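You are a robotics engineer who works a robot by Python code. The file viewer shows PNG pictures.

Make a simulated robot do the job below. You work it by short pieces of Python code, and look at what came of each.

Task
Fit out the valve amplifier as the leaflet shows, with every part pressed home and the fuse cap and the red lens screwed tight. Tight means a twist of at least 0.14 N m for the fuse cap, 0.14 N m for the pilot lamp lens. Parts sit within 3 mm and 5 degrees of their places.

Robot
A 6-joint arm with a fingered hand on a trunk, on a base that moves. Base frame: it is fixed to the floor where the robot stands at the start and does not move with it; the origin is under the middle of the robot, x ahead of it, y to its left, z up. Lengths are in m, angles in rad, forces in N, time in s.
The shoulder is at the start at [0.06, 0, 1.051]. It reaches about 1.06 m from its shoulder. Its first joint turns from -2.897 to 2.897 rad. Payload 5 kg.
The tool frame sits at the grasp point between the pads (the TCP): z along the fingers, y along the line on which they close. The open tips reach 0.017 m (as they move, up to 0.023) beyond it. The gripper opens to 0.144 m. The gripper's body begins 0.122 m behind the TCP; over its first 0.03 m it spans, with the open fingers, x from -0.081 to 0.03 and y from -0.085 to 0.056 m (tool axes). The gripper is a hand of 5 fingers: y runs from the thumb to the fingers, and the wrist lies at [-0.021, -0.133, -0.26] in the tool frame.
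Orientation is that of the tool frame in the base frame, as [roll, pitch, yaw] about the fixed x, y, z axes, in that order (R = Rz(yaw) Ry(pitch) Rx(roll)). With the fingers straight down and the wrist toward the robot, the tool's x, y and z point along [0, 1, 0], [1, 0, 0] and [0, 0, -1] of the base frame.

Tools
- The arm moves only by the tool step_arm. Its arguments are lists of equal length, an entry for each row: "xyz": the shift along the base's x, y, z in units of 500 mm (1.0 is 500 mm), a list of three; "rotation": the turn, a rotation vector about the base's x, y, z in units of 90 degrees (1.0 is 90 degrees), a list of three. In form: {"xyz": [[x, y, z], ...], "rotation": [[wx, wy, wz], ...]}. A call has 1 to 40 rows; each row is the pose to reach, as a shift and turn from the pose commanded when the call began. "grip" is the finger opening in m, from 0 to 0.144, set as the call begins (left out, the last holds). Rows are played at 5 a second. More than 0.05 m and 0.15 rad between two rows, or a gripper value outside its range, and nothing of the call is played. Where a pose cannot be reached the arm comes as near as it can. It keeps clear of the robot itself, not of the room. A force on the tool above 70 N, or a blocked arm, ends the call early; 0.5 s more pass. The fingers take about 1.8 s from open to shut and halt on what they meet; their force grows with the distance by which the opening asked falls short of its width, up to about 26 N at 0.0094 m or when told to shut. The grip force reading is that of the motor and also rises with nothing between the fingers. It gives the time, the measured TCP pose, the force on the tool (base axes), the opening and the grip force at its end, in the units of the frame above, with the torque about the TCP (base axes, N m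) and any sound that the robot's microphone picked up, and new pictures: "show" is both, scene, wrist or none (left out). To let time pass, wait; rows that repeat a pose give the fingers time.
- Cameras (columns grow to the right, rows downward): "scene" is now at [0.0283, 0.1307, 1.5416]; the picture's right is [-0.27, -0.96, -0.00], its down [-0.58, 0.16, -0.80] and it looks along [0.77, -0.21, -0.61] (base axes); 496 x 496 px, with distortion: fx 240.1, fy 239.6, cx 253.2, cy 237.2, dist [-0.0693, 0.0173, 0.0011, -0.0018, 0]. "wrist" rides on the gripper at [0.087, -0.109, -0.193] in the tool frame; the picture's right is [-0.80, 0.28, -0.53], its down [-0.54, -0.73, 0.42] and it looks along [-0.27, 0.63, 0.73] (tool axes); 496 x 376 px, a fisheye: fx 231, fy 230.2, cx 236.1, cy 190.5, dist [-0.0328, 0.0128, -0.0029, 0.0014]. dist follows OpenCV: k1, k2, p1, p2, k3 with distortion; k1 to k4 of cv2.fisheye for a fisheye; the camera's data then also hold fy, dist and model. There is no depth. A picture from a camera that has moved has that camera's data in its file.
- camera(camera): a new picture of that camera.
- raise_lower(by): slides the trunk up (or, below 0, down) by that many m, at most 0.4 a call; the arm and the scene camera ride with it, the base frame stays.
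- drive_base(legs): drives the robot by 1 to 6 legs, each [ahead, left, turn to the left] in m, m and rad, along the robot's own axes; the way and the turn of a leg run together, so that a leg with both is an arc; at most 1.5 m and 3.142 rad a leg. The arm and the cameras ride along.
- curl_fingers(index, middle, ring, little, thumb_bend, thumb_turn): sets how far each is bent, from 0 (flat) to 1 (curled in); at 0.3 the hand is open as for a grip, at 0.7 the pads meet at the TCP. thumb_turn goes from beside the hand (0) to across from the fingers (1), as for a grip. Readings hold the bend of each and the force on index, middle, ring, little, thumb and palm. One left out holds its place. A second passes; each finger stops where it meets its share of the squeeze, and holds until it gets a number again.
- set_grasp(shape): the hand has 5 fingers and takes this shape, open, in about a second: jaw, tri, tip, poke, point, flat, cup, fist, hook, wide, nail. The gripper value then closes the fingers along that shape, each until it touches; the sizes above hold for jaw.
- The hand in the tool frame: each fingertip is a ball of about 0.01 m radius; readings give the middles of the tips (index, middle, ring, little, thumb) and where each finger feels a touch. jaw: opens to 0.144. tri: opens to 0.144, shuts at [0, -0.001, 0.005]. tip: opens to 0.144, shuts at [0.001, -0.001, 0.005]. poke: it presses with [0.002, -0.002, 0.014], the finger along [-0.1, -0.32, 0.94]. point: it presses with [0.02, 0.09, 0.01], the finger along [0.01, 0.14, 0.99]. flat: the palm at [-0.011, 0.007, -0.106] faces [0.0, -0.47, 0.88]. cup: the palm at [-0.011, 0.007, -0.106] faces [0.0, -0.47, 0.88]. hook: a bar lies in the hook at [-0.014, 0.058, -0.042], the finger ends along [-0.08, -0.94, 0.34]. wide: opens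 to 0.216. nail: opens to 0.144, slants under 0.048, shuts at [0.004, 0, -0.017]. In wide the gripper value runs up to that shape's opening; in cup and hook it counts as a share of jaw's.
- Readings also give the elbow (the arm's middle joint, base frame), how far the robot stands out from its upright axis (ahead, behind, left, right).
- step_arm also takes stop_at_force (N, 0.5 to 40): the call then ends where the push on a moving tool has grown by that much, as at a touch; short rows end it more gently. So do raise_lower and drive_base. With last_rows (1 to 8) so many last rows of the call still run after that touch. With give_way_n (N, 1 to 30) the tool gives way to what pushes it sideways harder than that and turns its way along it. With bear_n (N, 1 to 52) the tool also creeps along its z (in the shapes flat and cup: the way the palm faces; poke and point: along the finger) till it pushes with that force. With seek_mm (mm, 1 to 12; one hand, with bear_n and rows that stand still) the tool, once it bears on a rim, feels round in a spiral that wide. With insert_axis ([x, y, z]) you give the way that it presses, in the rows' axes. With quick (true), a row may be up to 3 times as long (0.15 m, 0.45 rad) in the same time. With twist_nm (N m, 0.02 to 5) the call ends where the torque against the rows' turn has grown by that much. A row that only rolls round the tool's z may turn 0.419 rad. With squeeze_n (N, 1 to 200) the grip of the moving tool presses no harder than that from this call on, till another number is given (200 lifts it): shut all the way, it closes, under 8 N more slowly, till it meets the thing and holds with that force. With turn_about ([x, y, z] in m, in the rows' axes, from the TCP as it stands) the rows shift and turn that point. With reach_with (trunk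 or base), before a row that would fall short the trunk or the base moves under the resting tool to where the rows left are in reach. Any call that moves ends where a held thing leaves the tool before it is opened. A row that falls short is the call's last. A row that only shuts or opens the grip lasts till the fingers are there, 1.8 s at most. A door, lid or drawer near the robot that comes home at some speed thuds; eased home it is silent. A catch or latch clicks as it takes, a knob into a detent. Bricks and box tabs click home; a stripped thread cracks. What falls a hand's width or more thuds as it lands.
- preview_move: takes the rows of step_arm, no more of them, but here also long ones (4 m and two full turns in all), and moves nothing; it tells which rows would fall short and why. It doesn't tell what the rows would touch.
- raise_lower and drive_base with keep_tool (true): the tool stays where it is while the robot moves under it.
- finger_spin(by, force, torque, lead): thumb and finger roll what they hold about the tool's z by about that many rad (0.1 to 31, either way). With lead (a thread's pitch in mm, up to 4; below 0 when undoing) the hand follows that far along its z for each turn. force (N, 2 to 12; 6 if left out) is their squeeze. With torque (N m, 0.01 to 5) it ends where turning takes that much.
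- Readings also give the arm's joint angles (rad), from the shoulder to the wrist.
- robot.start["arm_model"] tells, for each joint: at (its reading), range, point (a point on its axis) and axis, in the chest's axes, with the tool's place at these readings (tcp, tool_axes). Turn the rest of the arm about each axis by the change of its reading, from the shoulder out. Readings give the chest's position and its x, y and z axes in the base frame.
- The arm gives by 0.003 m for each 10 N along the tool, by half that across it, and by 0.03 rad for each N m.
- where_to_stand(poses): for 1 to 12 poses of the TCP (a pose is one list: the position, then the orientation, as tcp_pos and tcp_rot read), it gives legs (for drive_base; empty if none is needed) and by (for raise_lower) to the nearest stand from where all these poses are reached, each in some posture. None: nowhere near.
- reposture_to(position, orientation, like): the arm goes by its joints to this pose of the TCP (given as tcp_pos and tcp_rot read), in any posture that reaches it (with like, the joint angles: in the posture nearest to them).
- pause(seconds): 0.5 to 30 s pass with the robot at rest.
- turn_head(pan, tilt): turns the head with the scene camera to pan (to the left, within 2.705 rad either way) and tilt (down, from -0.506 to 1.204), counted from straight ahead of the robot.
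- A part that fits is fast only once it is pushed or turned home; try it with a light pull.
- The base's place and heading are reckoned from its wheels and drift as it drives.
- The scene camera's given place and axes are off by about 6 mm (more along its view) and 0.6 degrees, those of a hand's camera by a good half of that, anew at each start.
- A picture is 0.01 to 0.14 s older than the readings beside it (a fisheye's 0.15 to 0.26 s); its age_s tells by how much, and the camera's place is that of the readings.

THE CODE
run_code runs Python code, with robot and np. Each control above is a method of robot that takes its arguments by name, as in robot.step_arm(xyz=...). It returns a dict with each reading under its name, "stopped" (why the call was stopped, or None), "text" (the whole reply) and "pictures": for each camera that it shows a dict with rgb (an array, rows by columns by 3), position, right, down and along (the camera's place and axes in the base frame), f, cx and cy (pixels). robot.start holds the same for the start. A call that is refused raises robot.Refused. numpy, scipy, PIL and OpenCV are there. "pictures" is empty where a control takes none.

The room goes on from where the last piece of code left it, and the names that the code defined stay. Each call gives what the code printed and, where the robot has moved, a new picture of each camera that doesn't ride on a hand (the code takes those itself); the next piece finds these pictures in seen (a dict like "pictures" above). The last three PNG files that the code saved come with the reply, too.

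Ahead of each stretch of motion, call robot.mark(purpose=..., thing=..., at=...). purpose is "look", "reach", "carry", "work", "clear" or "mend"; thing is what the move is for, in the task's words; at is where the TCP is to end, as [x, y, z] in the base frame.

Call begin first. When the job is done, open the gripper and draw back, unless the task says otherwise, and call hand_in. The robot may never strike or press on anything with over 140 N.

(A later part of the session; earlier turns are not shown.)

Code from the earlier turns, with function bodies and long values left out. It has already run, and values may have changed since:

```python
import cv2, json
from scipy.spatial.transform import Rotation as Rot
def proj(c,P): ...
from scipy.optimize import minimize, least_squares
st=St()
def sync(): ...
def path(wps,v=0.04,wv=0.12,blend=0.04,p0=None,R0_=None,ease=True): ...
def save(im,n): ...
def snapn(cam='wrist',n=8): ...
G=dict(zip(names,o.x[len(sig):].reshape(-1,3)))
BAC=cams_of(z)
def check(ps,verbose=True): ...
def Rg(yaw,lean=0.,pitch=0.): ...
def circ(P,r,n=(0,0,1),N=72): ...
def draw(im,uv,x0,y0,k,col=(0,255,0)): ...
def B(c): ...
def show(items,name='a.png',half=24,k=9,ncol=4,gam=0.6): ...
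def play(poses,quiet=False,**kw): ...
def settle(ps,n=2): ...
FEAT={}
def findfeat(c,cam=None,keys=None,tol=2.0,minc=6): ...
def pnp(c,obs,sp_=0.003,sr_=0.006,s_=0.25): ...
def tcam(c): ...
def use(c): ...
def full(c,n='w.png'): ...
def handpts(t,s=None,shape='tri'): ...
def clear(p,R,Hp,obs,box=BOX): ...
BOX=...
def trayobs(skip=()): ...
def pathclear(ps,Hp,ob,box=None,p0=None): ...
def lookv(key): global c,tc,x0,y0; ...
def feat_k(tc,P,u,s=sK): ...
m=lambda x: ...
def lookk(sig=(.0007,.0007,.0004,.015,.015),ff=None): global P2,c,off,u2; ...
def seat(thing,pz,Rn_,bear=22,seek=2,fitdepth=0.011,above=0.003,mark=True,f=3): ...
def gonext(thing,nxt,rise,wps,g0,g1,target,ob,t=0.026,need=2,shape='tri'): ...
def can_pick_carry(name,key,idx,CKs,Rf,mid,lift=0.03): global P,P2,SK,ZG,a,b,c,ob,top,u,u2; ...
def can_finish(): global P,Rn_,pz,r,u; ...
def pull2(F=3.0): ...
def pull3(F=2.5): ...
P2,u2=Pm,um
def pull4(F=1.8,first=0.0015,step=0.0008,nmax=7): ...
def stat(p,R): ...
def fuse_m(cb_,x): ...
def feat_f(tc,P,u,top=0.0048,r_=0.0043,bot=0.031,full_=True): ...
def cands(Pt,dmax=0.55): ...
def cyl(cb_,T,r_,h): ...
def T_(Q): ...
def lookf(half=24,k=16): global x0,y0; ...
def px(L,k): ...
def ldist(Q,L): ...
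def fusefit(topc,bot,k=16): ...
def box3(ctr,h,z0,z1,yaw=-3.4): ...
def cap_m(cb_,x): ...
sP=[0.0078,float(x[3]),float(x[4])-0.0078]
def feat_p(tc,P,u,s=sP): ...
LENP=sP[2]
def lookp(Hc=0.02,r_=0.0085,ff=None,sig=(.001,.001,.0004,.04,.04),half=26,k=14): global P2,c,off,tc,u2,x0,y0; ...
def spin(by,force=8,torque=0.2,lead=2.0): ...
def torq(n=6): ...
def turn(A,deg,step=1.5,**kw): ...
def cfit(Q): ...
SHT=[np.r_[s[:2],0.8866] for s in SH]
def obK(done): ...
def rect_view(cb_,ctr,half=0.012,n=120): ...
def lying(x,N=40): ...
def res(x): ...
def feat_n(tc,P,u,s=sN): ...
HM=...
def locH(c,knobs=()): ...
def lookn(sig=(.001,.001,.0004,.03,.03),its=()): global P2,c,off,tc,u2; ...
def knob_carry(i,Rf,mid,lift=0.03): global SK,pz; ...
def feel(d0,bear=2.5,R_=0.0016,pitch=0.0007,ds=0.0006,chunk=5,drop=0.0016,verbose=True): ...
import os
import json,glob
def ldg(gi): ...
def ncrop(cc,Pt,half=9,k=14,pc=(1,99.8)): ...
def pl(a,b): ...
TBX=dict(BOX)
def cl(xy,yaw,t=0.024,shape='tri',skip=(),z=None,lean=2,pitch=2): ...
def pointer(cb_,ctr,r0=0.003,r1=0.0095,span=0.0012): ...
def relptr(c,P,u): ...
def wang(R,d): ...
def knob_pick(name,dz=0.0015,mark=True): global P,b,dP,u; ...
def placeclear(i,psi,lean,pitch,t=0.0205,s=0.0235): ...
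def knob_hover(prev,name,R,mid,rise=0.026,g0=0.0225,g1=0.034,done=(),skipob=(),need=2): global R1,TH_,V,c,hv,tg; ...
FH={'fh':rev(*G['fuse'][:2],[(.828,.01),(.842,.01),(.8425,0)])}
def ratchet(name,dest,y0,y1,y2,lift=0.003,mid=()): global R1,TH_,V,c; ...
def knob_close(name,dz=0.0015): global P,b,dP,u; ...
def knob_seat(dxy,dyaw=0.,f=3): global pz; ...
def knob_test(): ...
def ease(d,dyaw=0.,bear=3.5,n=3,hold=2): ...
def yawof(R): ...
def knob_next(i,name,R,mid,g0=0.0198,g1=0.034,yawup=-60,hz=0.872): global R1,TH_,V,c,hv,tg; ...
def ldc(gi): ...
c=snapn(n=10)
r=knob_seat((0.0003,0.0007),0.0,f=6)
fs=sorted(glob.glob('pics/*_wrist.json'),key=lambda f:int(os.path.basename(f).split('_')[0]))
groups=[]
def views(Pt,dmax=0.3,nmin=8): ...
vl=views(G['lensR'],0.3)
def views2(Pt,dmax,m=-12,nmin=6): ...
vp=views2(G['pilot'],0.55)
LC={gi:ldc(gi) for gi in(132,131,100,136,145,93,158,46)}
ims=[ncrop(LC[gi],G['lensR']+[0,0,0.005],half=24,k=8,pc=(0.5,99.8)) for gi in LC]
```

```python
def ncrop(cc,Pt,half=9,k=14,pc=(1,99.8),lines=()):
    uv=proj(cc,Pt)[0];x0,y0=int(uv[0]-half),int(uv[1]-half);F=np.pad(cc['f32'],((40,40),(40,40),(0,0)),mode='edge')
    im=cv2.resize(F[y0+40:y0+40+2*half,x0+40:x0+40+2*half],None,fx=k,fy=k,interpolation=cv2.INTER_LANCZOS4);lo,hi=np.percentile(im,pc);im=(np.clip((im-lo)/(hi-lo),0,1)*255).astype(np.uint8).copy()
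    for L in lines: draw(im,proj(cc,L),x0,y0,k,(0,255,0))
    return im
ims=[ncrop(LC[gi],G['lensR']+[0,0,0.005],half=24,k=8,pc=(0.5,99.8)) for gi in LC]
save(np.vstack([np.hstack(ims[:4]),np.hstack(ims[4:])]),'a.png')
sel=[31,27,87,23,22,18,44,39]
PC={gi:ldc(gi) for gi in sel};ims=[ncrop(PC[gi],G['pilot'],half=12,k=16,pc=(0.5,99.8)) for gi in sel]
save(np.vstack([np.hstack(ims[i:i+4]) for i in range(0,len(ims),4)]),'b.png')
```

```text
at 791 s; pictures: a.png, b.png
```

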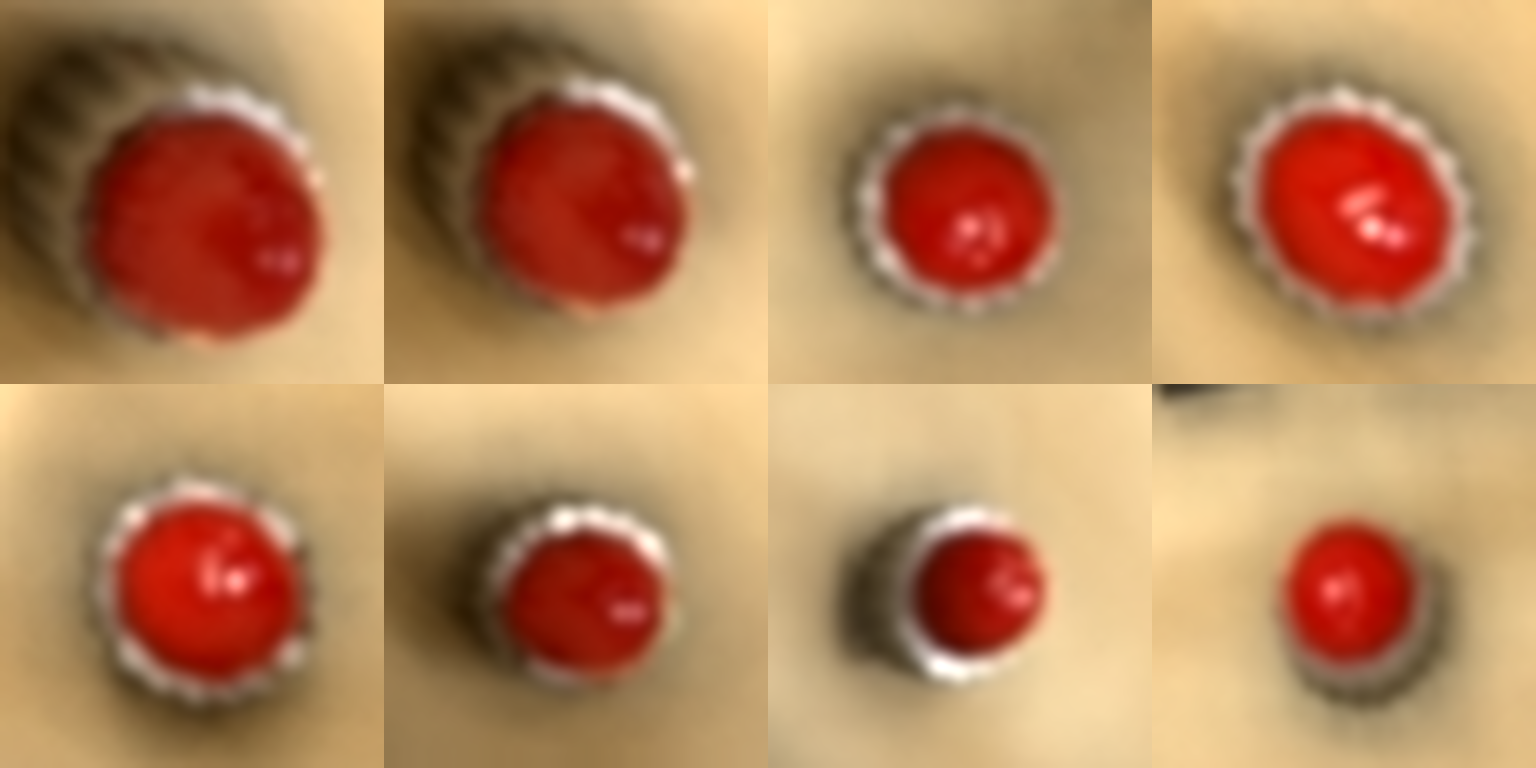

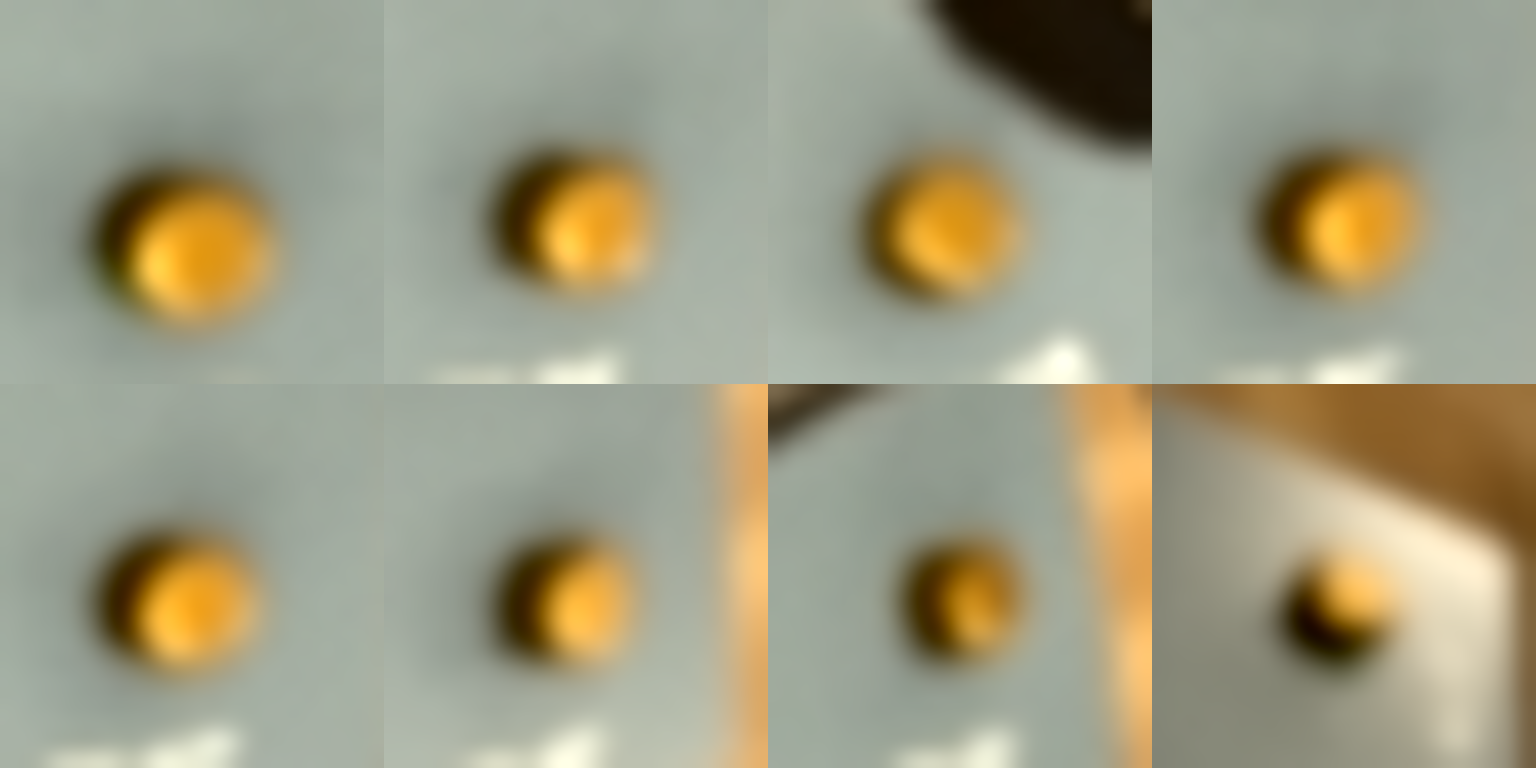

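```python
def redmask(q,Pt,half=24):
    uv=proj(q,Pt)[0];x0,y0=max(0,int(uv[0]-half)),max(0,int(uv[1]-half));F=cv2.resize(q['f32'][y0:y0+2*half,x0:x0+2*half],None,fx=4,fy=4,interpolation=cv2.INTER_CUBIC)
    m=(F[...,1]/(F[...,0]+1)<0.5)&(F[...,0]>25);n_,lab,stt,cen=cv2.connectedComponentsWithStats(m.astype(np.uint8));k=1+np.argmax(stt[1:,4])
    cn_=max(cv2.findContours((lab==k).astype(np.uint8),cv2.RETR_EXTERNAL,cv2.CHAIN_APPROX_NONE)[0],key=len)[:,0,:];return (cn_+0.5)/4-0.5+[x0,y0]
AN=np.radians(np.arange(0,360,15));DIRS=np.c_[np.cos(AN),np.sin(AN)]
def dome(xy,zr,rd,hd):
    a,b=np.meshgrid(np.radians(np.arange(0,360,6)),np.radians(np.arange(0,91,6)));return np.c_[xy[0]+rd*(np.cos(a)*np.cos(b)).ravel(),xy[1]+rd*(np.sin(a)*np.cos(b)).ravel(),zr+hd*np.sin(b).ravel()]
for gi in(99,101,133,146,92,157,163,41,71,13,118): LC[gi]=ldc(gi)
SUP={gi:(redmask(q,G['lensR']+[0,0,0.01])@DIRS.T).max(0)+0.12 for gi,q in LC.items()}
def res(x):
    D=dome(x[:2],*x[2:5]);out=[]
    for n,(gi,q) in enumerate(LC.items()):
        o=x[5+2*n:7+2*n];out+= [(((proj(q,D)+o)@DIRS.T).max(0)-SUP[gi])/0.5,o/1.0]
    return np.concatenate(out)
o=least_squares(res,np.r_[0.765,0.139,0.843,0.009,0.01,np.zeros(2*len(LC))],x_scale=np.r_[np.full(5,.001),np.ones(2*len(LC))],loss='soft_l1');xl=o.x[:5];print(xl,np.std(o.fun),o.x[5:].round(1))
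LO={gi:o.x[5+2*n:7+2*n] for n,gi in enumerate(LC)}
ims=[]
for gi in (132,131,100,136,145,93,158,46):
    q=dict(LC[gi]);q['cx']=q['cx']+LO[gi][0];q['cy']=q['cy']+LO[gi][1];T=np.r_[xl[:2],xl[2]]
    ims.append(ncrop(q,T,half=28,k=7,pc=(0.5,99.8),lines=cyl(q,T,0.0115,xl[2]-0.83)))
save(np.vstack([np.hstack(ims[:4]),np.hstack(ims[4:])]),'a.png')
```

```text
[0.7641 0.1392 0.8388 0.0097 0.011 ] 0.8233609475023265 [-1.6  1.4 -1.5 -0.7  0.5  0.9 -0.4  0.5 -0.   0.5 -0.6  1.1  0.5  0.1  0.3  1.3  0.9  0.7  0.5  1.   2.5  1.2  0.8  0.9  1.1  0.4 -0.4 -0.6 -0.6 -0.  -0.2
  1.4  0.7  0.4  0.2  0.2  0.9  1.1]
at 791 s; pictures: a.png
```

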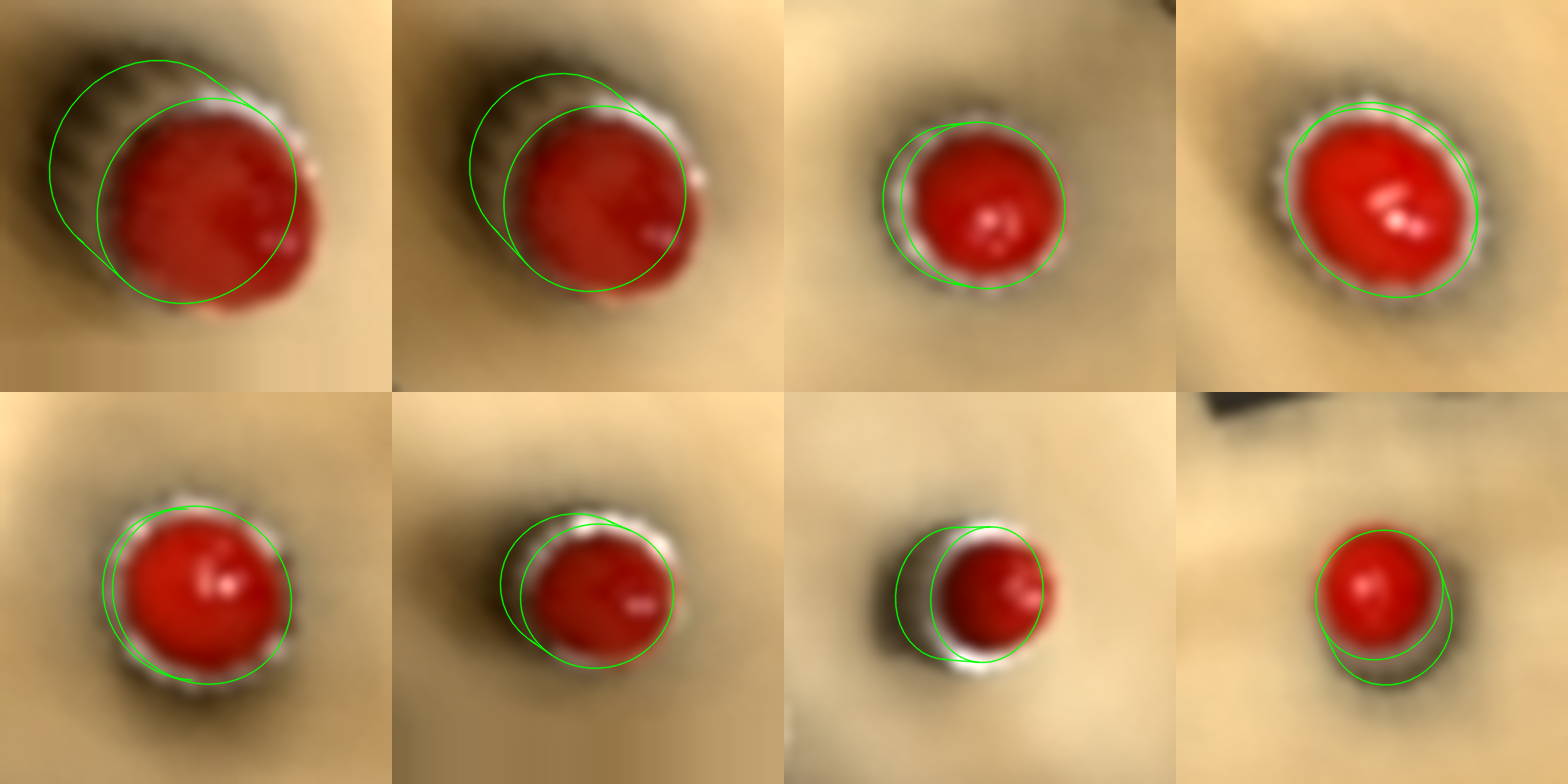

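```python
for i in range(138,160):
    L=st.log[i];ex={k:v for k,v in L.items() if k not in robot.start and k not in('stopped','text','mean force','touch') and not k.startswith(('joints allow','stopped in','mean force'))}
    print(i,L['time_s'],L['tcp_pos'],np.degrees(L['tcp_rot']).round(1),L['force'],L['wrist_torque'][2],L['width'],np.round(L['fingertips'][0],4),np.round(L['fingertips'][4],4),str(L['stopped'])[:100],ex)
PL={}
for gi in(31,27,87,23,22,18,16,44,43):
    q=ldc(gi);BAC[id(q)]=q;keys=[k for k in FEAT if k.startswith('d') and cv2.pointPolygonTest(HM,tuple(map(float,proj(q,G[k])[0]*3+1)),True)<-6]
    f=findfeat(q,keys=keys,tol=2.5);cb,e,d=pnp(q,f,0.001,0.002);f=findfeat(q,cb,keys=keys,tol=1.0);cb,e,d=pnp(q,f,0.001,0.002);cb['f32']=q['f32'];PL[gi]=(cb,q);print(gi,len(f),np.median(e).round(2))
def goldmask(q,Pt,half=12):
    uv=proj(q,Pt)[0];x0,y0=int(uv[0]-half),int(uv[1]-half);F=cv2.resize(q['f32'][y0:y0+2*half,x0:x0+2*half],None,fx=8,fy=8,interpolation=cv2.INTER_CUBIC)
    Bl=F[...,2];bg=np.median(Bl);m=Bl<(bg+np.percentile(Bl,3))/2;n_,lab=cv2.connectedComponents(m.astype(np.uint8));k=lab[half*8,half*8]
    cn_=max(cv2.findContours((lab==k).astype(np.uint8),cv2.RETR_EXTERNAL,cv2.CHAIN_APPROX_NONE)[0],key=len)[:,0,:];return (cn_+0.5)/8-0.5+[x0,y0]
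SP={gi:(goldmask(cb,G['pilot']-[0,0,0.002])@DIRS.T).max(0)+0.06 for gi,(cb,q) in PL.items()}
def res(x):
    D=np.r_[circ(np.r_[x[:2],0.8736],x[3]),circ(x[:3],x[3])];return np.concatenate([((proj(cb,D)@DIRS.T).max(0)-SP[gi])/0.3 for gi,(cb,q) in PL.items()])
o=least_squares(res,np.r_[G['pilot'],0.0065],x_scale=0.001,loss='soft_l1');xp=o.x;print(xp,np.std(o.fun))
print('row line',SHT[4][:2]+(SHT[4]-SHT[0])[:2]/4*1.29)
ims=[ncrop(cb,G['pilot'],half=12,k=16,pc=(0.5,99.8),lines=cyl(cb,xp[:3],xp[3],xp[2]-0.8736)) for gi,(cb,q) in list(PL.items())[:8]]
save(np.vstack([np.hstack(ims[i:i+4]) for i in range(0,len(ims),4)]),'b.png')
```

```text
138 430.8 [0.8653, -0.4693, 0.9091] [174.9  -0.4  23.9] [-0.6, 0.8, 2.5] -0.02 0.0039 [0.0018 0.0117 0.0067] [ 0.     -0.0128  0.0032] stopped in row 7: the force on the tool changed by as much as was asked; the commanded pose now lies {}
139 433.0 [0.864, -0.4683, 0.9385] [174.9  -0.4  24. ] [0.0, -0.1, 0.4] 0.04 0.0178 [0.0011 0.0189 0.0058] [ 0.0006 -0.0202  0.004 ] None {}
140 438.2 [0.8343, 0.1793, 0.8856] [-179.9    0.   132. ] [0.5, 0.0, 0.4] -0.02 0.0369 [0.0004 0.028  0.0056] [ 0.0004 -0.0294  0.0039] None {}
141 439.7 [0.8333, 0.1771, 0.8539] [-179.9    0.   132. ] [0.2, -0.9, 0.4] -0.01 0.0369 [0.0004 0.028  0.0056] [ 0.0004 -0.0294  0.0039] None {}
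142 441.0 [0.8334, 0.177, 0.8538] [-179.9    0.   132. ] [0.1, 0.0, 0.3] -0.02 0.0232 [0.0006 0.0206 0.0058] [-0.0001 -0.0242  0.0038] None {}
143 447.4 [0.8661, -0.4711, 0.9361] [179.6   0.2  24.2] [0.1, 0.2, -1.2] -0.02 0.0191 [0.0006 0.0206 0.0058] [-0.0007 -0.0234  0.004 ] None {}
144 449.3 [0.8655, -0.4687, 0.9201] [180.   -0.2  23.7] [-0.1, -0.3, 1.0] 0.02 0.0188 [0.0006 0.0206 0.0058] [ 0.0012 -0.0223  0.0038] stopped in row 7: the force on the tool changed by as much as was asked; the commanded pose now lies {}
145 450.2 [0.8639, -0.4708, 0.9213] [-180.    -0.2   23.7] [-0.3, -0.7, -0.8] 0.02 0.0188 [0.0006 0.0206 0.0058] [ 0.0012 -0.0223  0.0038] None {}
146 452.3 [0.8638, -0.4685, 0.9168] [180.   -0.2  23.7] [0.1, 0.5, 0.7] -0.03 0.0185 [0.0006 0.0206 0.0058] [ 0.001  -0.0236  0.0052] stopped in row 8: the force on the tool changed by as much as was asked; the commanded pose now lies {}
147 452.8 [0.8636, -0.4686, 0.9165] [180.   -0.3  23.7] [1.8, 0.3, 3.2] 0.02 0.0189 [0.0006 0.0206 0.0058] [ 0.001  -0.0236  0.0052] None {}
148 463.6 [0.8619, -0.4709, 0.9133] [-180.    -0.2   23.7] [-0.3, -0.2, 0.0] 0.0 0.0218 [0.0084 0.0241 0.006 ] [-0.007  -0.0247  0.0051] None {'fingers rolled': 3.176, 'strokes': 5}
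149 464.5 [0.8652, -0.4704, 0.9138] [-180.    -0.2   23.7] [-0.3, -0.1, 0.7] 0.02 0.032 [-0.0001  0.0268  0.006 ] [-0.0008 -0.0263  0.0042] None {}
150 493.2 [0.8655, -0.4691, 0.9107] [-180.    -0.2   23.7] [-1.0, -0.4, -0.3] -0.01 0.031 [0.006  0.0241 0.0063] [-0.005  -0.0271  0.0042] None {'fingers rolled': 9.39, 'strokes': 13}
151 560.6 [0.8556, -0.4631, 0.9051] [-179.5    0.9    3.2] [0.8, -0.8, -0.9] -0.02 0.0326 [-0.0001  0.0276  0.0059] [-0.0002 -0.0266  0.0041] None {'fingers rolled': 6.091, 'strokes': 9}
152 562.5 [0.866, -0.4712, 0.9101] [179.9   0.2  34.1] [0.0, -0.1, -0.6] -0.01 0.0327 [0.0003 0.0279 0.0061] [ 0.0004 -0.0303  0.0055] None {}
153 563.6 [0.8634, -0.4689, 0.9097] [179.9   0.1  34. ] [-4.6, -1.0, 0.1] -0.14 0.0226 [0.0033 0.02   0.0057] [-0.0006 -0.0221  0.0038] None {}
154 565.9 [0.8657, -0.4695, 0.9098] [179.9   0.   26.2] [-0.4, 0.8, 0.0] 0.1 0.0208 [0.0021 0.0201 0.0053] [-0.002  -0.022   0.0041] None {}
155 567.1 [0.8658, -0.4696, 0.9098] [179.9  -0.2  22.4] [-0.6, 0.7, 0.1] 0.26 0.0205 [0.0022 0.0195 0.0051] [-0.002  -0.022   0.0041] None {}
156 569.3 [0.8656, -0.4669, 0.9106] [179.9  -0.2  22.1] [-0.3, -0.8, 0.9] -0.01 0.0356 [-0.0003  0.0285  0.0063] [ 0.0001 -0.0286  0.0036] None {}
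157 573.8 [0.7816, -0.0626, 0.8784] [-179.9   -3.6   25.4] [0.5, -0.3, -0.3] 0.02 0.0356 [-0.0003  0.0285  0.0063] [ 0.0001 -0.0286  0.0036] None {}
158 575.0 [0.7817, -0.0645, 0.847] [179.8  -4.   26.2] [0.0, -0.6, -0.1] -0.02 0.0356 [-0.0003  0.0285  0.0063] [ 0.0001 -0.0286  0.0036] None {}
159 576.3 [0.7815, -0.0643, 0.8468] [179.8  -4.   26.2] [-0.1, 0.7, 0.9] -0.04 0.0196 [0.0007 0.0194 0.0059] [-0.0005 -0.023   0.0042] None {}
31 44 0.08
27 41 0.13
87 35 0.15
23 38 0.12
22 44 0.12
18 33 0.09
16 37 0.09
44 23 0.22
43 23 0.27
[ 0.8122 -0.4637  0.8801  0.0071] 0.7880792174645171
row line [ 0.8159 -0.4639]
at 791 s; pictures: b.png
```

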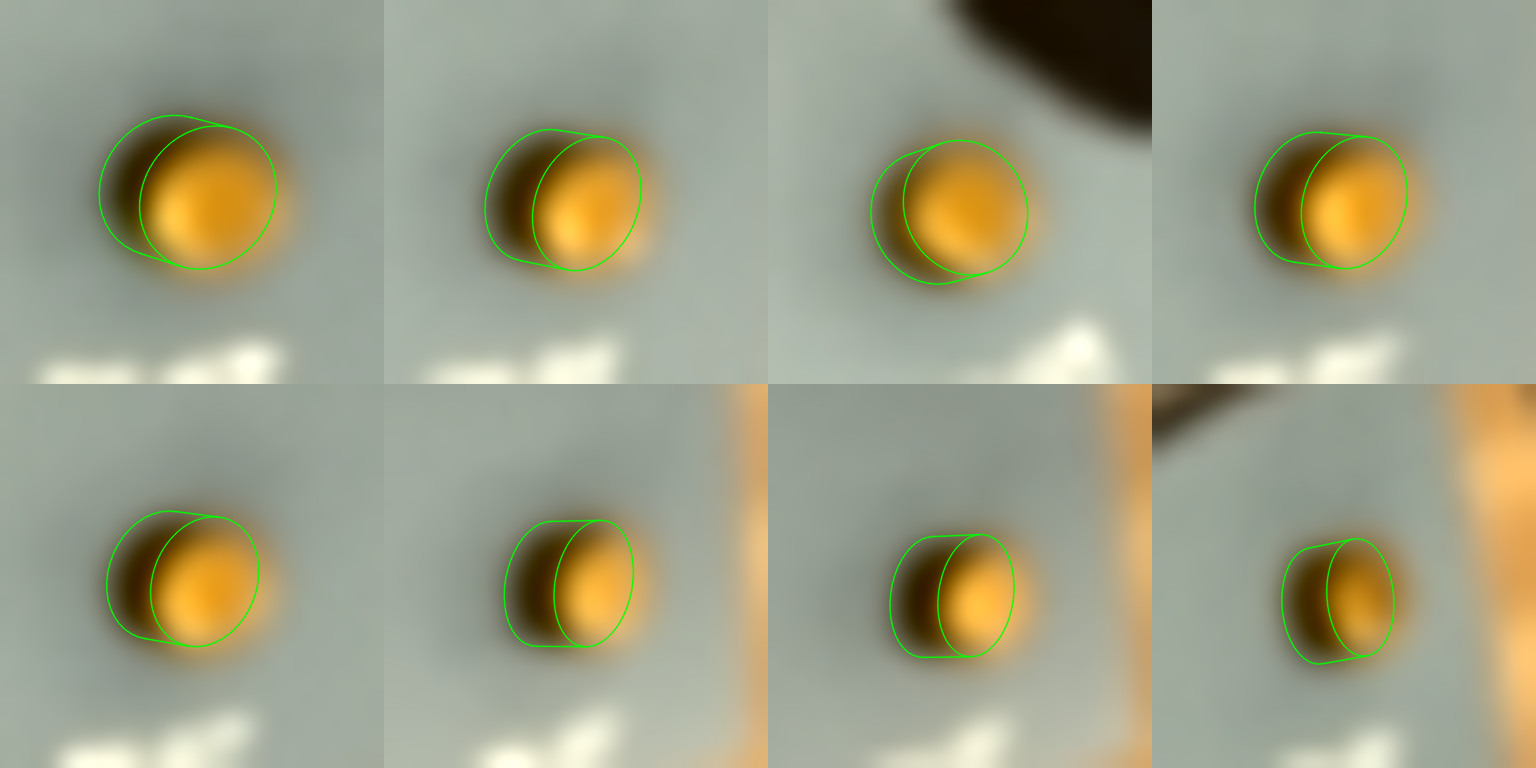

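```python
PS=np.array([0.8120,-0.4638,0.8801]);LN=np.array([0.7643,0.1392,0.840])
oP=obK([0,1,2,3,4]);oP.pop('pilot');print(list(oP),oP['fcap'][0])
for y_ in(-50,-56,-62,-68,-74,-80,-86,-92,-100):
    R_=Rg(y_);p_=np.r_[PS[:2],0.892];d,k=clear(p_,R_,handpts(0.027,0.029,'tip'),oP,BOX);print('place',y_,stat(p_,R_),round(d*1e3,1),k)
for y_ in(-60,-50,-40,-30,-20):
    R_=Rg(y_);p_=np.r_[LN[:2],0.8472];d,k=clear(p_,R_,handpts(0.027,0.029,'tip'),dict(FH),TBX);print('pick',y_,stat(p_,R_),round(d*1e3,1),k)
```

```text
['rect', 'pw1', 'pw2', 'c1', 'c2', 'pre1', 'pre2', 'pre3', 'fcap', 's0', 's1', 's2', 's3', 's4'] [ 0.8658 -0.4685]
place -50 (31, 164, np.float64(0.0), array([-0.78,  0.62,  0.81])) 7.7 fcap
place -56 (37, 167, np.float64(0.0), array([-0.86,  0.71,  0.94])) 12.7 fcap
place -62 (42, 170, np.float64(0.0), array([-0.92,  0.8 ,  1.04])) 14.4 s4
place -68 (48, 159, np.float64(0.0), array([-0.97,  0.9 ,  1.12])) 11.0 s4
place -74 (51, 144, np.float64(0.0), array([-1.01,  1.  ,  1.18])) 8.0 s4
place -80 (56, 129, np.float64(0.0), array([-1.04,  1.1 ,  1.23])) 5.5 s4
place -86 (61, 115, np.float64(0.0), array([-1.06,  1.21,  1.27])) 3.7 s4
place -92 (62, 102, np.float64(0.0), array([-1.08,  1.32,  1.3 ])) 2.8 s4
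place -100 (66, 87, np.float64(0.0), array([-1.11,  1.47,  1.33])) 2.8 s4
pick -60 (270, 2, np.float64(0.0), array([-1.11,  1.51,  1.54])) 10.2 rectC
pick -50 (268, 2, np.float64(0.0), array([-1.1 ,  1.34,  1.51])) 13.1 rectC
pick -40 (264, 7, np.float64(0.0), array([-1.09,  1.17,  1.47])) 16.0 cB
pick -30 (254, 16, np.float64(0.0), array([-1.08,  1.  ,  1.41])) 13.4 cB
pick -20 (240, 29, np.float64(0.0), array([-1.07,  0.83,  1.34])) 12.0 cB
at 791 s; pictures: none, as the robot has not moved
```

```python
sync();p_=st.p.copy();R_=st.R.copy();y0=yawof(R_)
Rr=lambda f:Rot.from_euler('z',(-52-y0)*f,degrees=True).as_matrix()@R_
up=[(p_,R_),(p_+[0,0,0.001],R_),(p_+[0,0,0.005],Rr(0.2)),(p_+[0,0,0.013],Rr(0.5)),(p_+[0,0,0.023],Rr(0.8)),(p_+[-0.002,0.003,0.033],Rr(1))]
R1=Rg(-20);hv=(np.array([LN[0],LN[1],0.888]),R1)
ps=settle(path([(np.array([0.806,-0.36,0.948]),Rg(-55,2,2)),(np.array([0.803,-0.18,0.95]),Rg(-57,2,2)),(np.array([0.785,-0.02,0.935]),Rg(-40,1,1)),(hv[0]+[0.002,-0.012,0.016],Rg(-21)),hv],p0=up[-1][0],R0_=up[-1][1],v=0.04,blend=0.02),1)
o=obK([0,1,2,3,4]);o.update(trayobs());o2={k:v for k,v in o.items() if k!='s4'}
print([round(clear(p,R,handpts(0.023,0.026),o2,BOX)[0]*1e3,1) for p,R in up],pathclear(up[-2:]+ps,handpts(0.023,0.026),o2,TBX));assert check(up+ps)
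n0=len(st.log);robot.mark(purpose='clear',thing='knob',at=list(map(float,up[-1][0])));r=play(up,grip=0.026,quiet=True);print(r['force'],r['finger forces'])
cK=snapn(n=10)
robot.mark(purpose='reach',thing='red lens',at=[float(LN[0]),float(LN[1]),0.8472]);r=play(ps);print([L.get('heard') for L in st.log[n0:]])
c=snapn(n=10);use(c);cb=B(c)
def lensfit(cb_,x0,zr=0.8388):
    S_=(redmask(cb_,np.r_[x0[:2],zr+0.005])@DIRS.T).max(0)+0.12
    o=least_squares(lambda x:((proj(cb_,dome(x,zr,0.0097,0.011))@DIRS.T).max(0)-S_)/0.4,np.array(x0[:2]),x_scale=0.001,loss='cauchy');return o.x,np.round(o.fun*0.4,1)
cb['f32']=c['f32'];print(lensfit(cb,LN))
full(cK);save(ncrop(cb,LN,half=30,k=10,lines=cyl(cb,LN,0.0125,0.01)),'a.png')
```

```text
[np.float64(11.1), np.float64(11.4), np.float64(13.1), np.float64(15.3), np.float64(16.8), np.float64(18.4)] (np.float64(14.9), 'pre3', 0)
n=23 leaf 0.019 wall 0.029 shelf 0.150 ikerr 0.0000 dqmax 0.07 qend [-0.61  0.54  0.    1.6  -1.02  0.89  1.24] ['every row is in reach']
[0.1, 0.3, -0.4] [0.1, 0.1, 0.0, 0.0, 0.1, 0.0]
stopped: None | time_s=797.7 tcp_pos=[0.7647, 0.139, 0.8886] tcp_rot=[-3.139, 0.0, 1.222] force=[0.5, -0.3, 0.3] wrist_torque=[0.01, 0.01, 0.02] width=0.0273 gripper_force=0.0 finger forces=[0.0, 0.1, 0.0, 0.0, 0.0, 0.1]
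[None, None]
(array([0.7659, 0.1393]), array([ 0.2, -0. ,  0.3,  1.1,  0.8,  0.5,  0.2,  0. ,  0.2,  0.3,  0.5,  0.3,  0.3,  0. ,  0. ,  0. ,  0.3,  0.6,  1. ,  0.6,  0.6,  0.6,  0.4,  0.1]))
at 798 s; pictures: scene, w.png, a.png
```

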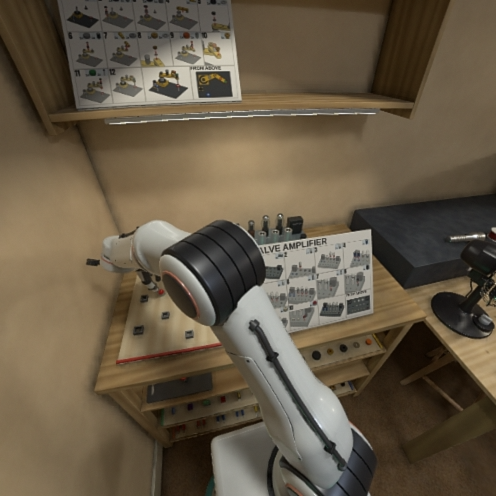

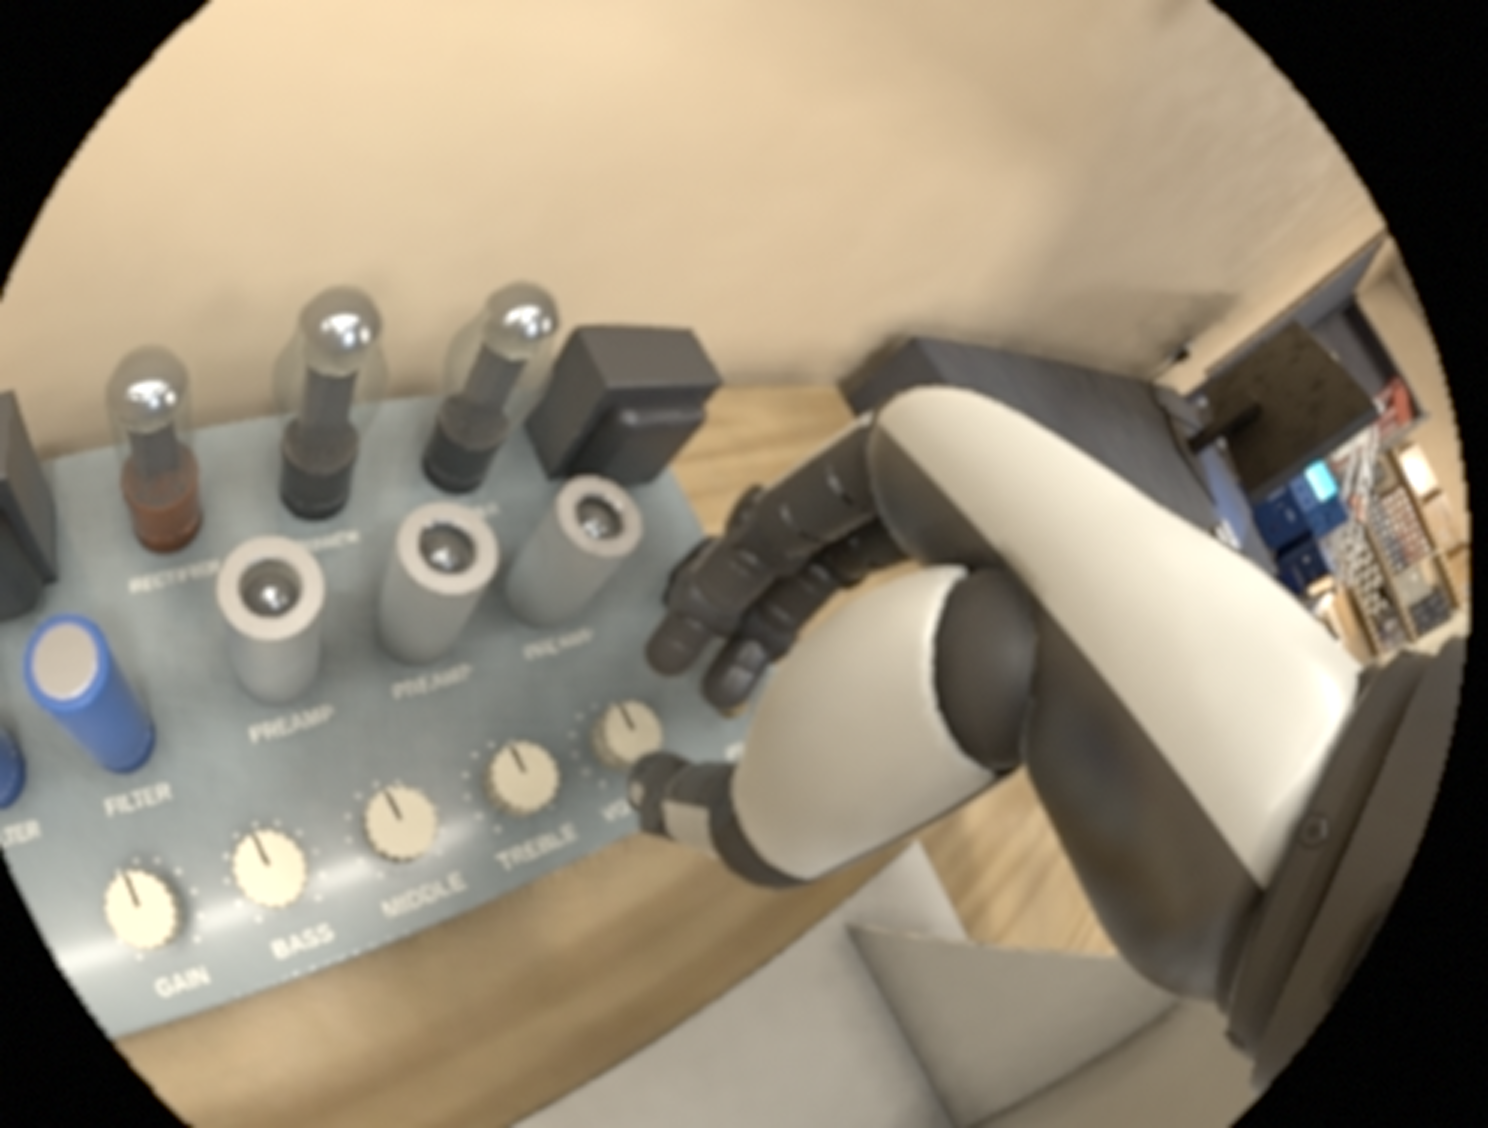

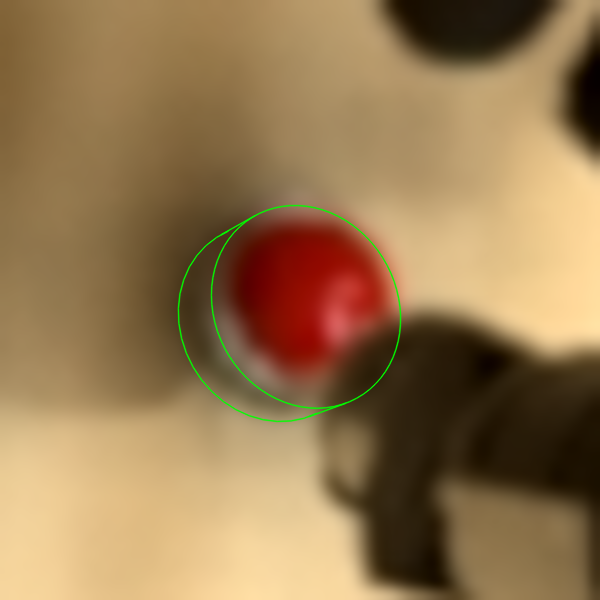

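```python
r=robot.set_grasp(shape='tip');st.r=r;st.log.append({k:v for k,v in r.items() if k!='pictures'})
V=np.array([0.7652,0.1393,0.840])
tg=np.array([V[0],V[1],0.858])-R1@np.array([0.0005,-0.0008,0])
ps=settle(path([(tg,R1)],v=0.006),2);print(len(ps))
r=play(ps,grip=0.036);print(r['fingertips'])
c=snapn(n=12);use(c);cb=B(c);cb['f32']=c['f32'];xl_,e_=lensfit(cb,V);print(xl_,e_,st.p)
save(ncrop(cb,LN,half=30,k=12,lines=cyl(cb,np.r_[xl_,0.84],0.0125,0.01)),'a.png')
```

```text
10
stopped: None | time_s=801.2 tcp_pos=[0.7661, 0.1377, 0.8596] tcp_rot=[-3.139, 0.0, 1.222] force=[-0.1, -0.3, 0.7] mean force=[0.23, 0.06, -0.2] wrist_torque=[0.0, -0.01, -0.02] width=0.0347 gripper_force=0.2 finger forces=[0.0, 0.0, 0.0, 0.0, 0.0, 0.0]
[[0.0003, 0.0273, 0.0057], [-0.0118, -0.0052, -0.0673], [-0.0357, -0.0101, -0.0769], [-0.0527, -0.012, -0.0873], [0.0002, -0.0298, 0.005]]
[0.7659 0.1397] [-0.3 -0.2 -0.2  0.1 -0.1  0.1  0.  -0.2 -0.4 -0.2  0.3  0.4  0.  -0.2 -0.3 -0.6 -0.7 -0.4  0.   0.2  0.2  0.1 -0.  -0.2] [0.7657 0.1385 0.8594]
at 801 s; pictures: scene, a.png
```

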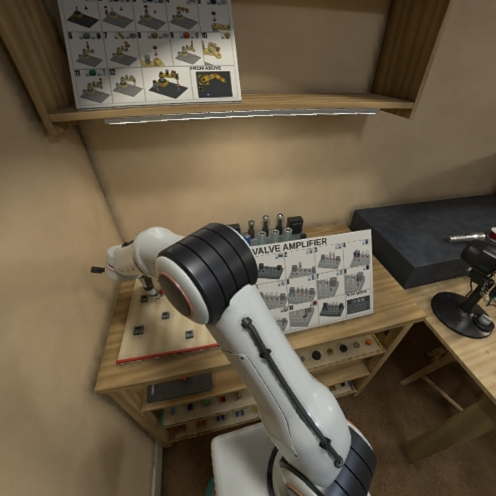

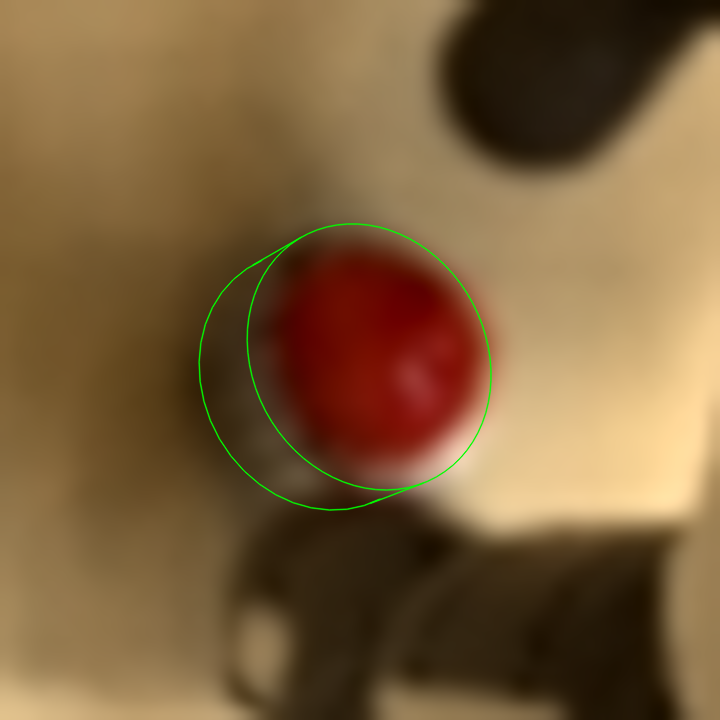

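```python
V[:2]=[0.7657,0.1397]
tg=np.array([V[0],V[1],0.8455])-R1@np.array([0.0003,-0.0008,0])
ps=path([(tg+[0,0,0.005],R1)],v=0.005,ease=False)+settle(path([(tg,R1)],p0=tg+[0,0,0.005],R0_=R1,v=0.0017,ease=False),1)
r=play(ps,stop_at_force=2);print(tg,r['fingertips'],r.get('touch'))
c=snapn(n=12);use(c);cb=B(c);cb['f32']=c['f32'];xl_,e_=lensfit(cb,V);print(xl_,e_,st.p,'in tool',T_(np.r_[xl_,0.84]))
save(ncrop(cb,LN,half=30,k=12,lines=cyl(cb,np.r_[xl_,0.84],0.0125,0.01)),'a.png')
```

```text
stopped: stopped in row 6: the force on the tool changed by as much as was asked; the commanded pose now lies on the row's line, as far along as the tool got | time_s=803.0 tcp_pos=[0.7665, 0.1385, 0.8467] tcp_rot=[-3.141, 0.002, 1.222] force=[1.6, -0.3, 1.9] wrist_torque=[-0.02, 0.0, 0.01] width=0.0377 gripper_force=0.0 finger forces=[0.6, 0.0, 0.0, 0.0, 0.0, 0.0]
    touch : [[0.0037, 0.0303, 0.0183], None, None, None, None]
[0.7663 0.1391 0.8455] [[-0.0007, 0.0276, 0.0049], [-0.0118, -0.0052, -0.0673], [-0.0357, -0.0101, -0.0769], [-0.0527, -0.012, -0.0873], [-0.0005, -0.029, 0.0038]] [[0.0037, 0.0303, 0.0183], None, None, None, None]
[0.7654 0.14  ] [-0.1  0.  -0.2 -0.5 -0.4 -0.7 -0.7 -0.6 -0.3 -0.1 -0.2  0.2 -0.2 -0.3 -0.4 -0.3 -0.4 -0.  -0.3 -0.8 -0.7 -0.3 -0.2 -0.3] [0.7664 0.139  0.8471] in tool [[ 0.0006 -0.0013  0.0071]]
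at 803 s; pictures: scene, a.png
```

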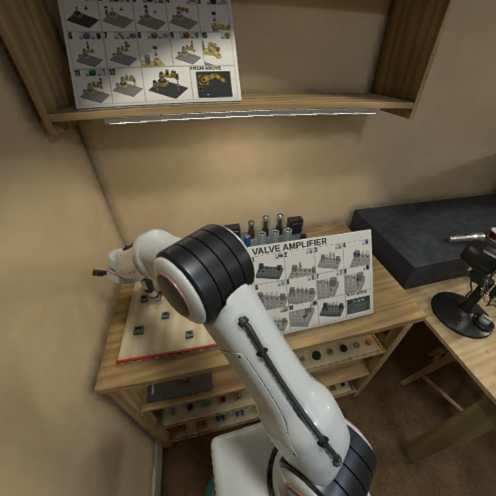

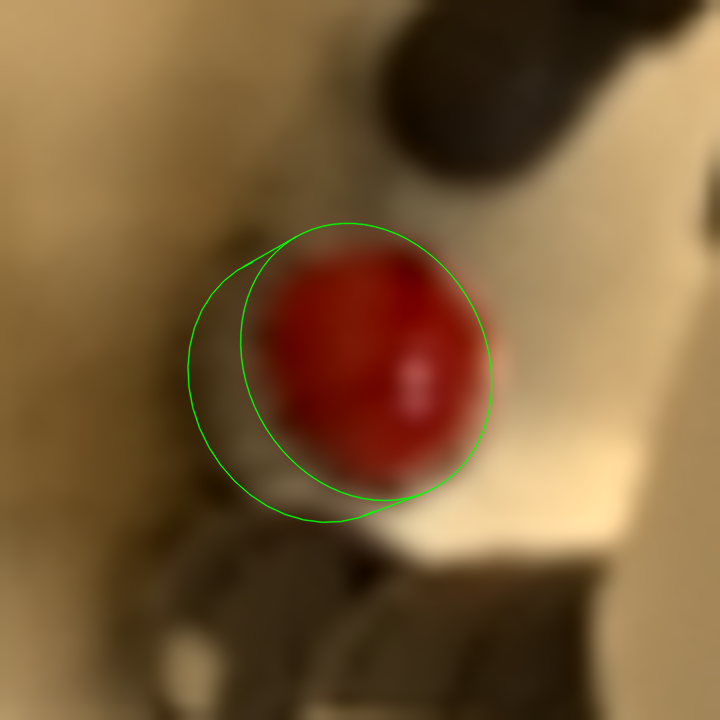

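```python
r=play([(st.p,st.R)]*3,grip=0.0,squeeze_n=5);print(r['fingertips'],r.get('touch'))
b=snapn(n=12);use(b);cb=B(b);cb['f32']=b['f32'];xl_,e_=lensfit(cb,V);print(xl_,e_,st.p,'in tool',T_(np.r_[xl_,0.84]))
save(ncrop(cb,LN,half=30,k=12,lines=cyl(cb,np.r_[xl_,0.84],0.0125,0.01)),'a.png')
```

```text
stopped: None | time_s=804.6 tcp_pos=[0.767, 0.1384, 0.847] tcp_rot=[-3.139, 0.0, 1.222] force=[-1.2, -0.5, 2.1] mean force=[0.31, -0.24, 1.18] wrist_torque=[0.02, -0.01, 0.0] width=0.0216 gripper_force=5.0 finger forces=[3.9, 0.0, 0.1, 0.0, 3.9, 0.0]
    touch : [[0.0006, 0.0115, 0.0081], None, None, None, [-0.0007, -0.0143, 0.0076]]
[[0.0007, 0.0194, 0.0059], [-0.0115, -0.0057, -0.0747], [-0.0346, -0.0099, -0.0855], [-0.0508, -0.01, -0.0952], [0.0, -0.0226, 0.0037]] [[0.0006, 0.0115, 0.0081], None, None, None, [-0.0007, -0.0143, 0.0076]]
[0.7663 0.1395] [-0.  -0.3 -0.4 -0.5 -0.3 -0.1  0.5  0.6 -0.4 -1.  -0.8 -0.2 -0.   0.  -0.   0.2 -0.4 -0.6 -0.7 -1.  -0.7  0.   0.2  0.1] [0.7667 0.1384 0.8471] in tool [[ 0.001  -0.0007  0.0071]]
at 805 s; pictures: scene, a.png
```

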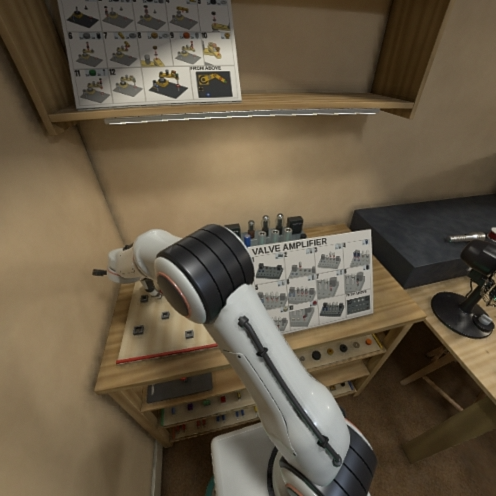

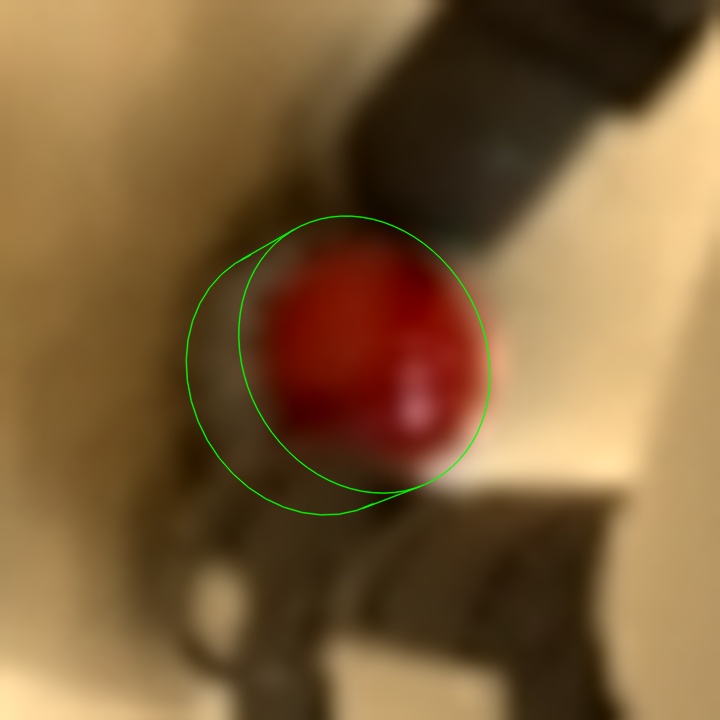

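```python
def lens_in(c_,P0):
    """ring-top centre in the tool frame, from the dome's outline"""
    tc_=tcam(c_);S_=(redmask(tc_,P0)@DIRS.T).max(0)+0.12;D0=dome((0,0),0,0.0099,0.0112)*[1,1,-1]
    o=least_squares(lambda x:np.r_[((proj(tc_,D0+x)@DIRS.T).max(0)-S_)/0.4,(x-P0)/[0.002,0.001,0.001]],P0,x_scale=0.001,loss='cauchy');return o.x,S_
PL0,S0_=lens_in(b,np.array([0.0005,-0.0013,0.008]));print(PL0)
robot.mark(purpose='carry',thing='red lens',at=[0.812,-0.4638,0.897])
r=play([(st.p+[0,0,z_],st.R) for z_ in(0.0015,0.0035,0.006,0.007,0.007,0.007)]);print(r['fingertips'],r.get('touch'))
c=snapn(n=12);PL1,S1_=lens_in(c,PL0);print(PL1,(S1_-S0_).round(1))
show([(tcam(b),PL0,[]),(tcam(c),PL0,[])],half=30,k=10,gam=0.7)
```

```text
[ 0.0012 -0.0009  0.0079]
stopped: None | time_s=806.4 tcp_pos=[0.767, 0.139, 0.8543] tcp_rot=[-3.139, 0.0, 1.222] force=[-0.3, 0.9, 2.5] mean force=[0.36, 0.16, 1.4] wrist_torque=[0.01, 0.01, -0.01] width=0.0178 gripper_force=3.0 finger forces=[1.2, 0.0, 0.1, 0.0, 1.5, 0.0]
    touch : [[0.0001, 0.0087, 0.0104], None, None, None, [-0.0018, -0.0109, 0.0097]]
[[0.0011, 0.0164, 0.0052], [-0.0131, -0.0049, -0.0761], [-0.0356, -0.008, -0.0877], [-0.0526, -0.0103, -0.0953], [0.0005, -0.0192, 0.0035]] [[0.0001, 0.0087, 0.0104], None, None, None, [-0.0018, -0.0109, 0.0097]]
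[ 0.0008 -0.0006  0.0154] [-3.2 -2.8 -2.4 -2.5 -2.7 -3.3 -3.8 -0.8  0.5  1.6  2.6  3.4  3.   2.7  1.8  1.1 -0.7 -2.3 -3.2 -3.4 -3.3 -3.2 -3.8 -3.5]
at 806 s; pictures: scene, a.png
```

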